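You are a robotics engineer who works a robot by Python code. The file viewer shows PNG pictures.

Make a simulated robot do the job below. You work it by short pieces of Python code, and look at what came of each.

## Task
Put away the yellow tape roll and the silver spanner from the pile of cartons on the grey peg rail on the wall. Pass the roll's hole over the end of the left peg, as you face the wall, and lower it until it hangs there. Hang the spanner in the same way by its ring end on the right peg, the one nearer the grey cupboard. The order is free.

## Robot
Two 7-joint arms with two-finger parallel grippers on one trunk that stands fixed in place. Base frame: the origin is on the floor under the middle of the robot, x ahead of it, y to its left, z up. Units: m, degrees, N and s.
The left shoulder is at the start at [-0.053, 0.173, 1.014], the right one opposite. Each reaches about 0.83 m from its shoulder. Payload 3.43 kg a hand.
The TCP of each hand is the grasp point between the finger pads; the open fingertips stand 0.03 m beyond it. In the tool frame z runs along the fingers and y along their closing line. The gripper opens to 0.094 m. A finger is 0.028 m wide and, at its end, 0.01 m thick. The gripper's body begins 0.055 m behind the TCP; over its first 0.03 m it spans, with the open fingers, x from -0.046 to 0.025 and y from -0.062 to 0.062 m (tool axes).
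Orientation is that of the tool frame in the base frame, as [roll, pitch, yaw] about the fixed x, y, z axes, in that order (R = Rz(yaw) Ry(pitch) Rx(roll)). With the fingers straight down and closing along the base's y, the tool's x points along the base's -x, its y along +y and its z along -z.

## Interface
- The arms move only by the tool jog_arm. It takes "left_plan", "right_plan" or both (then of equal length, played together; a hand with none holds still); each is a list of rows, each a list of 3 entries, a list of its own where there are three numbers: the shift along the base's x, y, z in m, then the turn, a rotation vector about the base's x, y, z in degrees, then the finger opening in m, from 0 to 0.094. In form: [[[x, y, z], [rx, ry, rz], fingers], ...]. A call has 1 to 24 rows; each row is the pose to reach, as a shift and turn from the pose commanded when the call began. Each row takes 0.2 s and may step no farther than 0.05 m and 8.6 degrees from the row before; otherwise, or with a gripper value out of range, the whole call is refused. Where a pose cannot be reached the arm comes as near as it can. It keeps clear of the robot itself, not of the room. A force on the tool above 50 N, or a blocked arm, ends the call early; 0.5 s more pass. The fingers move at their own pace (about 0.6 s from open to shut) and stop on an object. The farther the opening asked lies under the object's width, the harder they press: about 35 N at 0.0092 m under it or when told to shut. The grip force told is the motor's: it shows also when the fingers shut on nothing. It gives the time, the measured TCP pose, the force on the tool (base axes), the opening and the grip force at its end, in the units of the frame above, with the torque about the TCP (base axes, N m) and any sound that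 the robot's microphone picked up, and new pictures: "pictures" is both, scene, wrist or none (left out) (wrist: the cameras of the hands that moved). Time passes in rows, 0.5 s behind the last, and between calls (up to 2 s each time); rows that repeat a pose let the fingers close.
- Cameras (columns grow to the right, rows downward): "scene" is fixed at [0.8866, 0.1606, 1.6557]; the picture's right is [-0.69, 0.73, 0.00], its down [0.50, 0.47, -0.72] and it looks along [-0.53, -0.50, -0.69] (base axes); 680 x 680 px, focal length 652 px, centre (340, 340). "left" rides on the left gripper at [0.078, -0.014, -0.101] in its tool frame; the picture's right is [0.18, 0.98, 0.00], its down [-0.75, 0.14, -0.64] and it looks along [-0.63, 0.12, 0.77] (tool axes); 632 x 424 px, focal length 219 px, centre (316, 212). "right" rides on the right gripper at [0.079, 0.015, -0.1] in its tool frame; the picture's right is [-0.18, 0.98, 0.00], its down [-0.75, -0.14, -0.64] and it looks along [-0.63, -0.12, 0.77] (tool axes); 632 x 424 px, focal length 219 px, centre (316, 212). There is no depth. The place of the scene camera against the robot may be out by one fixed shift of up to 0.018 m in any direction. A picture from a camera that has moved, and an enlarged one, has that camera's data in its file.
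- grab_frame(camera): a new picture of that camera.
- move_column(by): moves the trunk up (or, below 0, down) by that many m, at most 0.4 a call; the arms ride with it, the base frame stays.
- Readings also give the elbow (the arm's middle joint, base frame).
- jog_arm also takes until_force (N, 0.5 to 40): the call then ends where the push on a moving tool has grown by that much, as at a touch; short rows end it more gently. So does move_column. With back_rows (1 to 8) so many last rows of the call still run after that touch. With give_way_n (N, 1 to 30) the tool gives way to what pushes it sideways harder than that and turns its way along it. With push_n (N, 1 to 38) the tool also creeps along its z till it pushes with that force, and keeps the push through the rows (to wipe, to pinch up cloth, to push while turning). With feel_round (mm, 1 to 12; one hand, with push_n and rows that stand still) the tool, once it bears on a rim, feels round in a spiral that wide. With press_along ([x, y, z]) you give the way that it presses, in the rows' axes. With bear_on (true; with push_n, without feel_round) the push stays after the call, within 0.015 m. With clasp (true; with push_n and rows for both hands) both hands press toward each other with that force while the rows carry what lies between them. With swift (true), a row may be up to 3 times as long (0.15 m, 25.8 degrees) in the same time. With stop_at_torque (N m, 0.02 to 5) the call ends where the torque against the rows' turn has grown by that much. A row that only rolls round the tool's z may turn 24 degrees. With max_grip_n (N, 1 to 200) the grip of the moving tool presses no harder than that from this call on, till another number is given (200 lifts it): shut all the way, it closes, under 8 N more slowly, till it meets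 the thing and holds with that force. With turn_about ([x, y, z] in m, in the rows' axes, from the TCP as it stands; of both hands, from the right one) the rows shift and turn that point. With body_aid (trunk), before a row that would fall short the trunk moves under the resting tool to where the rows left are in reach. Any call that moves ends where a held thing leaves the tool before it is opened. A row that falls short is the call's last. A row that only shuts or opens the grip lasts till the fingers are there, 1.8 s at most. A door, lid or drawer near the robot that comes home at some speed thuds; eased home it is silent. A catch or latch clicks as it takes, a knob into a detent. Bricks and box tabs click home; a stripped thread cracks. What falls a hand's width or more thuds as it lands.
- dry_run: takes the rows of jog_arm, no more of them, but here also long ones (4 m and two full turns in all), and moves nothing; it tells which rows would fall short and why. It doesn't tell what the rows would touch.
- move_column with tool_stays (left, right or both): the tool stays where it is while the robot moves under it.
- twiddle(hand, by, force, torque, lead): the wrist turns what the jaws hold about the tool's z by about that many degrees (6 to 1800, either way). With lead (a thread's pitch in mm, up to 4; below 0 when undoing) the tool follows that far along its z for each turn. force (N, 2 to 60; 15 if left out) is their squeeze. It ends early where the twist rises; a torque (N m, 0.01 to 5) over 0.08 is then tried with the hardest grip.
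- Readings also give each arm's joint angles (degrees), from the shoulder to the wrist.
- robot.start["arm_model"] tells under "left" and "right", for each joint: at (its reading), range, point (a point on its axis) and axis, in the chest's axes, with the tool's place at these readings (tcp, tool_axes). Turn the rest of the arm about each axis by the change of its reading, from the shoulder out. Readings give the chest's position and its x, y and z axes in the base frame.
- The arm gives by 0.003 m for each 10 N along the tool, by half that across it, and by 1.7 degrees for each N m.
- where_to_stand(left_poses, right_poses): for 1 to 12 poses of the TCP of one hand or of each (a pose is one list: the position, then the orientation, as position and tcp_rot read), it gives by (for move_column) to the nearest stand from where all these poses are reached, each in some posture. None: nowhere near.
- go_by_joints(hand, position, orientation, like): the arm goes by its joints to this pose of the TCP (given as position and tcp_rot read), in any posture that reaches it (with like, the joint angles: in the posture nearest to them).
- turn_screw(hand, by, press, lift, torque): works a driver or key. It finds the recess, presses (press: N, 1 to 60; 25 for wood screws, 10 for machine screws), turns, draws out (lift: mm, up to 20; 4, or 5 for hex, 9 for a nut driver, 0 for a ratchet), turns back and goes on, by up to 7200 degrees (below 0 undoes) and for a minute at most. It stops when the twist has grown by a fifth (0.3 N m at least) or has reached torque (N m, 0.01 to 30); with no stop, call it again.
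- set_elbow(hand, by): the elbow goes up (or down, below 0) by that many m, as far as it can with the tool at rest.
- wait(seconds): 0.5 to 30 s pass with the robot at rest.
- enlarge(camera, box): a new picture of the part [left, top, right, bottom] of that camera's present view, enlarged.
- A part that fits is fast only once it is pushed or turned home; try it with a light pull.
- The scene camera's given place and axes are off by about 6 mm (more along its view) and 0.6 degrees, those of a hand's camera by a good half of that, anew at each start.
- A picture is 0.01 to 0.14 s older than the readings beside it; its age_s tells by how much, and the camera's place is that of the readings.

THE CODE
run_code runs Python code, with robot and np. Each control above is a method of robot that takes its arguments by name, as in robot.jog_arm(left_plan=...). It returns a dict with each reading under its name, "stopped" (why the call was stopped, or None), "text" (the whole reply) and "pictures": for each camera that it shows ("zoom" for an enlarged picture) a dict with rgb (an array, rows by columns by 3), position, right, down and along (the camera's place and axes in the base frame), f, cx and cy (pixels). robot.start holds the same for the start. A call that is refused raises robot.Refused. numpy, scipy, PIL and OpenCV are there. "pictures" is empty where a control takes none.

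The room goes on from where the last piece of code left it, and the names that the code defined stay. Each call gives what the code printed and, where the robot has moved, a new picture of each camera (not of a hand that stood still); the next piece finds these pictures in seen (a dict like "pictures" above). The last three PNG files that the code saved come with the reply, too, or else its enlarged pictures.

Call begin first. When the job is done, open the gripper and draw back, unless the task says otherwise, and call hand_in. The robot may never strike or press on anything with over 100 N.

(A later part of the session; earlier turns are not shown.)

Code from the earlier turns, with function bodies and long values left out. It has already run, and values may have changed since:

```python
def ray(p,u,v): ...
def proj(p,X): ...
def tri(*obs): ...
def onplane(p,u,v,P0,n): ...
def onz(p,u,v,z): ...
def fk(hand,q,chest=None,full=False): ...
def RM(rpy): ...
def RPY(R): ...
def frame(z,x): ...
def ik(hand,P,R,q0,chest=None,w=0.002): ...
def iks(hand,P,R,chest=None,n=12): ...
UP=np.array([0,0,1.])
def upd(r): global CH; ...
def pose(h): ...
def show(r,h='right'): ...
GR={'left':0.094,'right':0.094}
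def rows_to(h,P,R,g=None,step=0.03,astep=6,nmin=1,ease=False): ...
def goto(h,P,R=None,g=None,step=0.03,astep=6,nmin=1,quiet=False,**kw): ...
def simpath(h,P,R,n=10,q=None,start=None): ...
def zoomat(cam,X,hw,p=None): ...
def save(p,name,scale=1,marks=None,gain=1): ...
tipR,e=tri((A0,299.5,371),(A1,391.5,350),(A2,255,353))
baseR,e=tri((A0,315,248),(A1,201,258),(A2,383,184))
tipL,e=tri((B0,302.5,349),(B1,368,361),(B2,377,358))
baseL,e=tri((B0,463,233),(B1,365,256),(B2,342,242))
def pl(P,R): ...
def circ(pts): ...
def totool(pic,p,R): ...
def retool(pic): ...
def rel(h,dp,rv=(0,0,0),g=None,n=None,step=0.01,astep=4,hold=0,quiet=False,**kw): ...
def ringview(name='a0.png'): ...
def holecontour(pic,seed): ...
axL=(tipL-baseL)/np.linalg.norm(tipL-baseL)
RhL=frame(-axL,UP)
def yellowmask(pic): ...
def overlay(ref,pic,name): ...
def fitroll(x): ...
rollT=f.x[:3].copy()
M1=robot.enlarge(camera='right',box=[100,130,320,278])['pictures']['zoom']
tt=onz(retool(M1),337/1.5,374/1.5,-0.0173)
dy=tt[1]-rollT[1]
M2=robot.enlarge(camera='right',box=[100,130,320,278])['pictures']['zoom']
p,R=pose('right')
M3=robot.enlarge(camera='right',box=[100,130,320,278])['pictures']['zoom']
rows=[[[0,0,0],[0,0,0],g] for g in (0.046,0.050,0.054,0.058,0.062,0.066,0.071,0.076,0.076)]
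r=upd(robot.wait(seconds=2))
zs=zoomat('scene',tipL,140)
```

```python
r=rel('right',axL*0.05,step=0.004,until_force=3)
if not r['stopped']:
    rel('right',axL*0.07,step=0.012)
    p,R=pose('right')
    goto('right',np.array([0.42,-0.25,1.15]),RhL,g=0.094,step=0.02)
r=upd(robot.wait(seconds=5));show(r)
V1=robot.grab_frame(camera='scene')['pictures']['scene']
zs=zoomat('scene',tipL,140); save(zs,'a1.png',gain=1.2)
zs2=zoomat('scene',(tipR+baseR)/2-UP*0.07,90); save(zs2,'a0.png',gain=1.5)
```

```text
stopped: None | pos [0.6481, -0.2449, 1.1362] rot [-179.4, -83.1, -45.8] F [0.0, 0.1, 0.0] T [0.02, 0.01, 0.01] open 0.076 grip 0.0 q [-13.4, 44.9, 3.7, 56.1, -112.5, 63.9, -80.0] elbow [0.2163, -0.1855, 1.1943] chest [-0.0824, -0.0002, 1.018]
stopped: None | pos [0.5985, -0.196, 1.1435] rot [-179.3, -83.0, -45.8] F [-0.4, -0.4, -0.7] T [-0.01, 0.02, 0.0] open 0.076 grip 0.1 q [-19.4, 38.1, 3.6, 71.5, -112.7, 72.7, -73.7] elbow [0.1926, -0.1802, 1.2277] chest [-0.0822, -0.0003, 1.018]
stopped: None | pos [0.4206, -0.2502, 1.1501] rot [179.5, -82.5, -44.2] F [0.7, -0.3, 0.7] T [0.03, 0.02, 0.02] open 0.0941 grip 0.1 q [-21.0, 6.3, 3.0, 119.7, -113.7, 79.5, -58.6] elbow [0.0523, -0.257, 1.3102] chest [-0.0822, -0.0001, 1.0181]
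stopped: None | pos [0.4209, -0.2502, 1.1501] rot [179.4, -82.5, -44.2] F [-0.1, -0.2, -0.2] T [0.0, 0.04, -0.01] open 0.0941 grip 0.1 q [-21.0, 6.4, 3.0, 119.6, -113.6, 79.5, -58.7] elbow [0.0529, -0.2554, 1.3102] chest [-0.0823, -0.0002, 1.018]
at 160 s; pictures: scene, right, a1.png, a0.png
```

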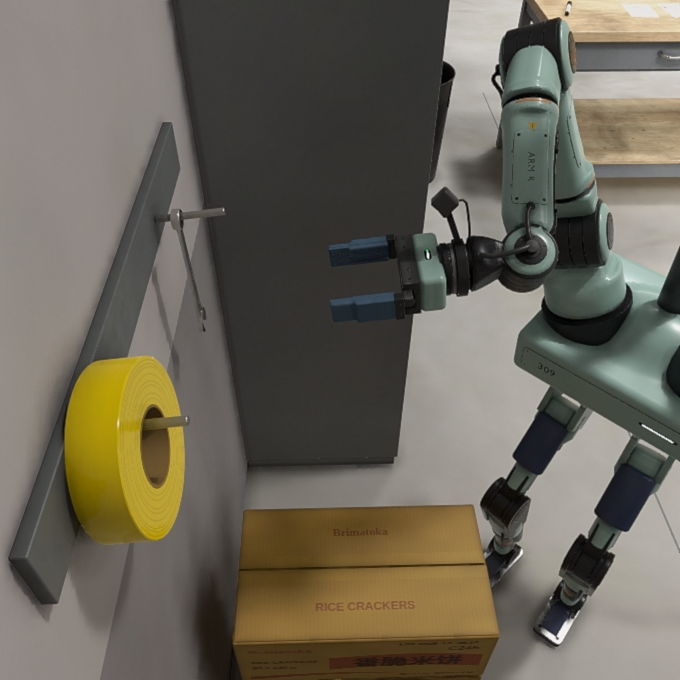

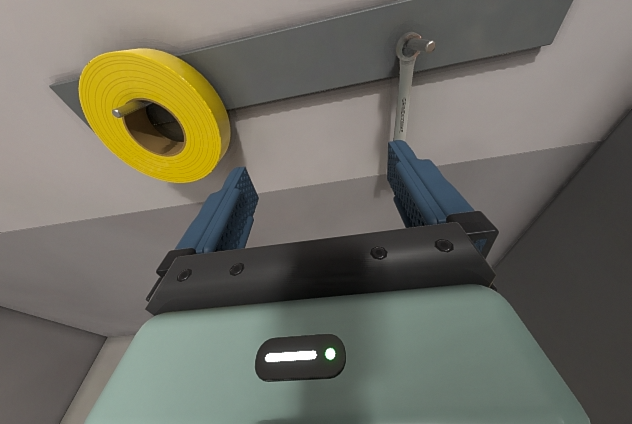

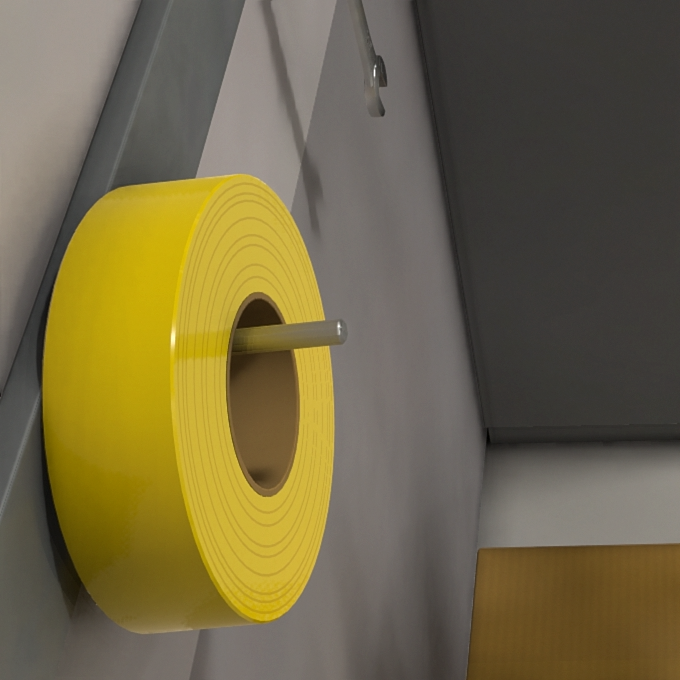

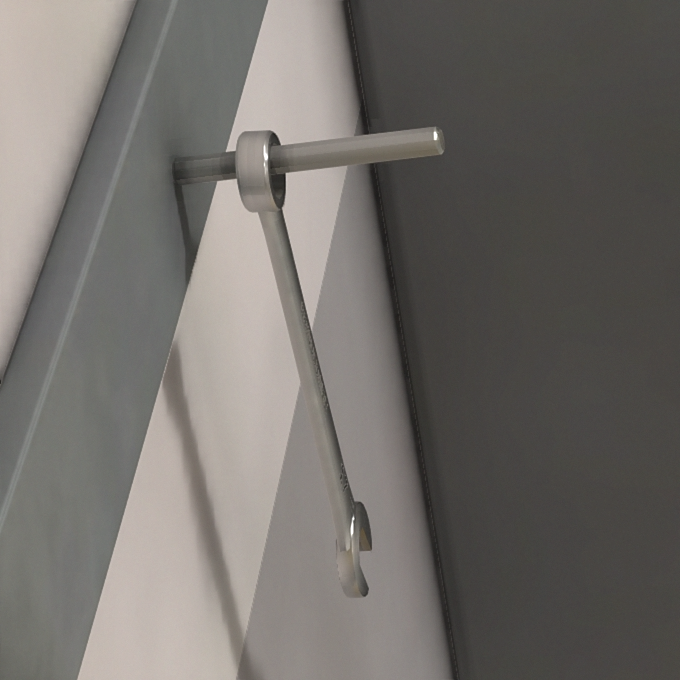

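Request:
hand_in()

```text
Handed in.
```

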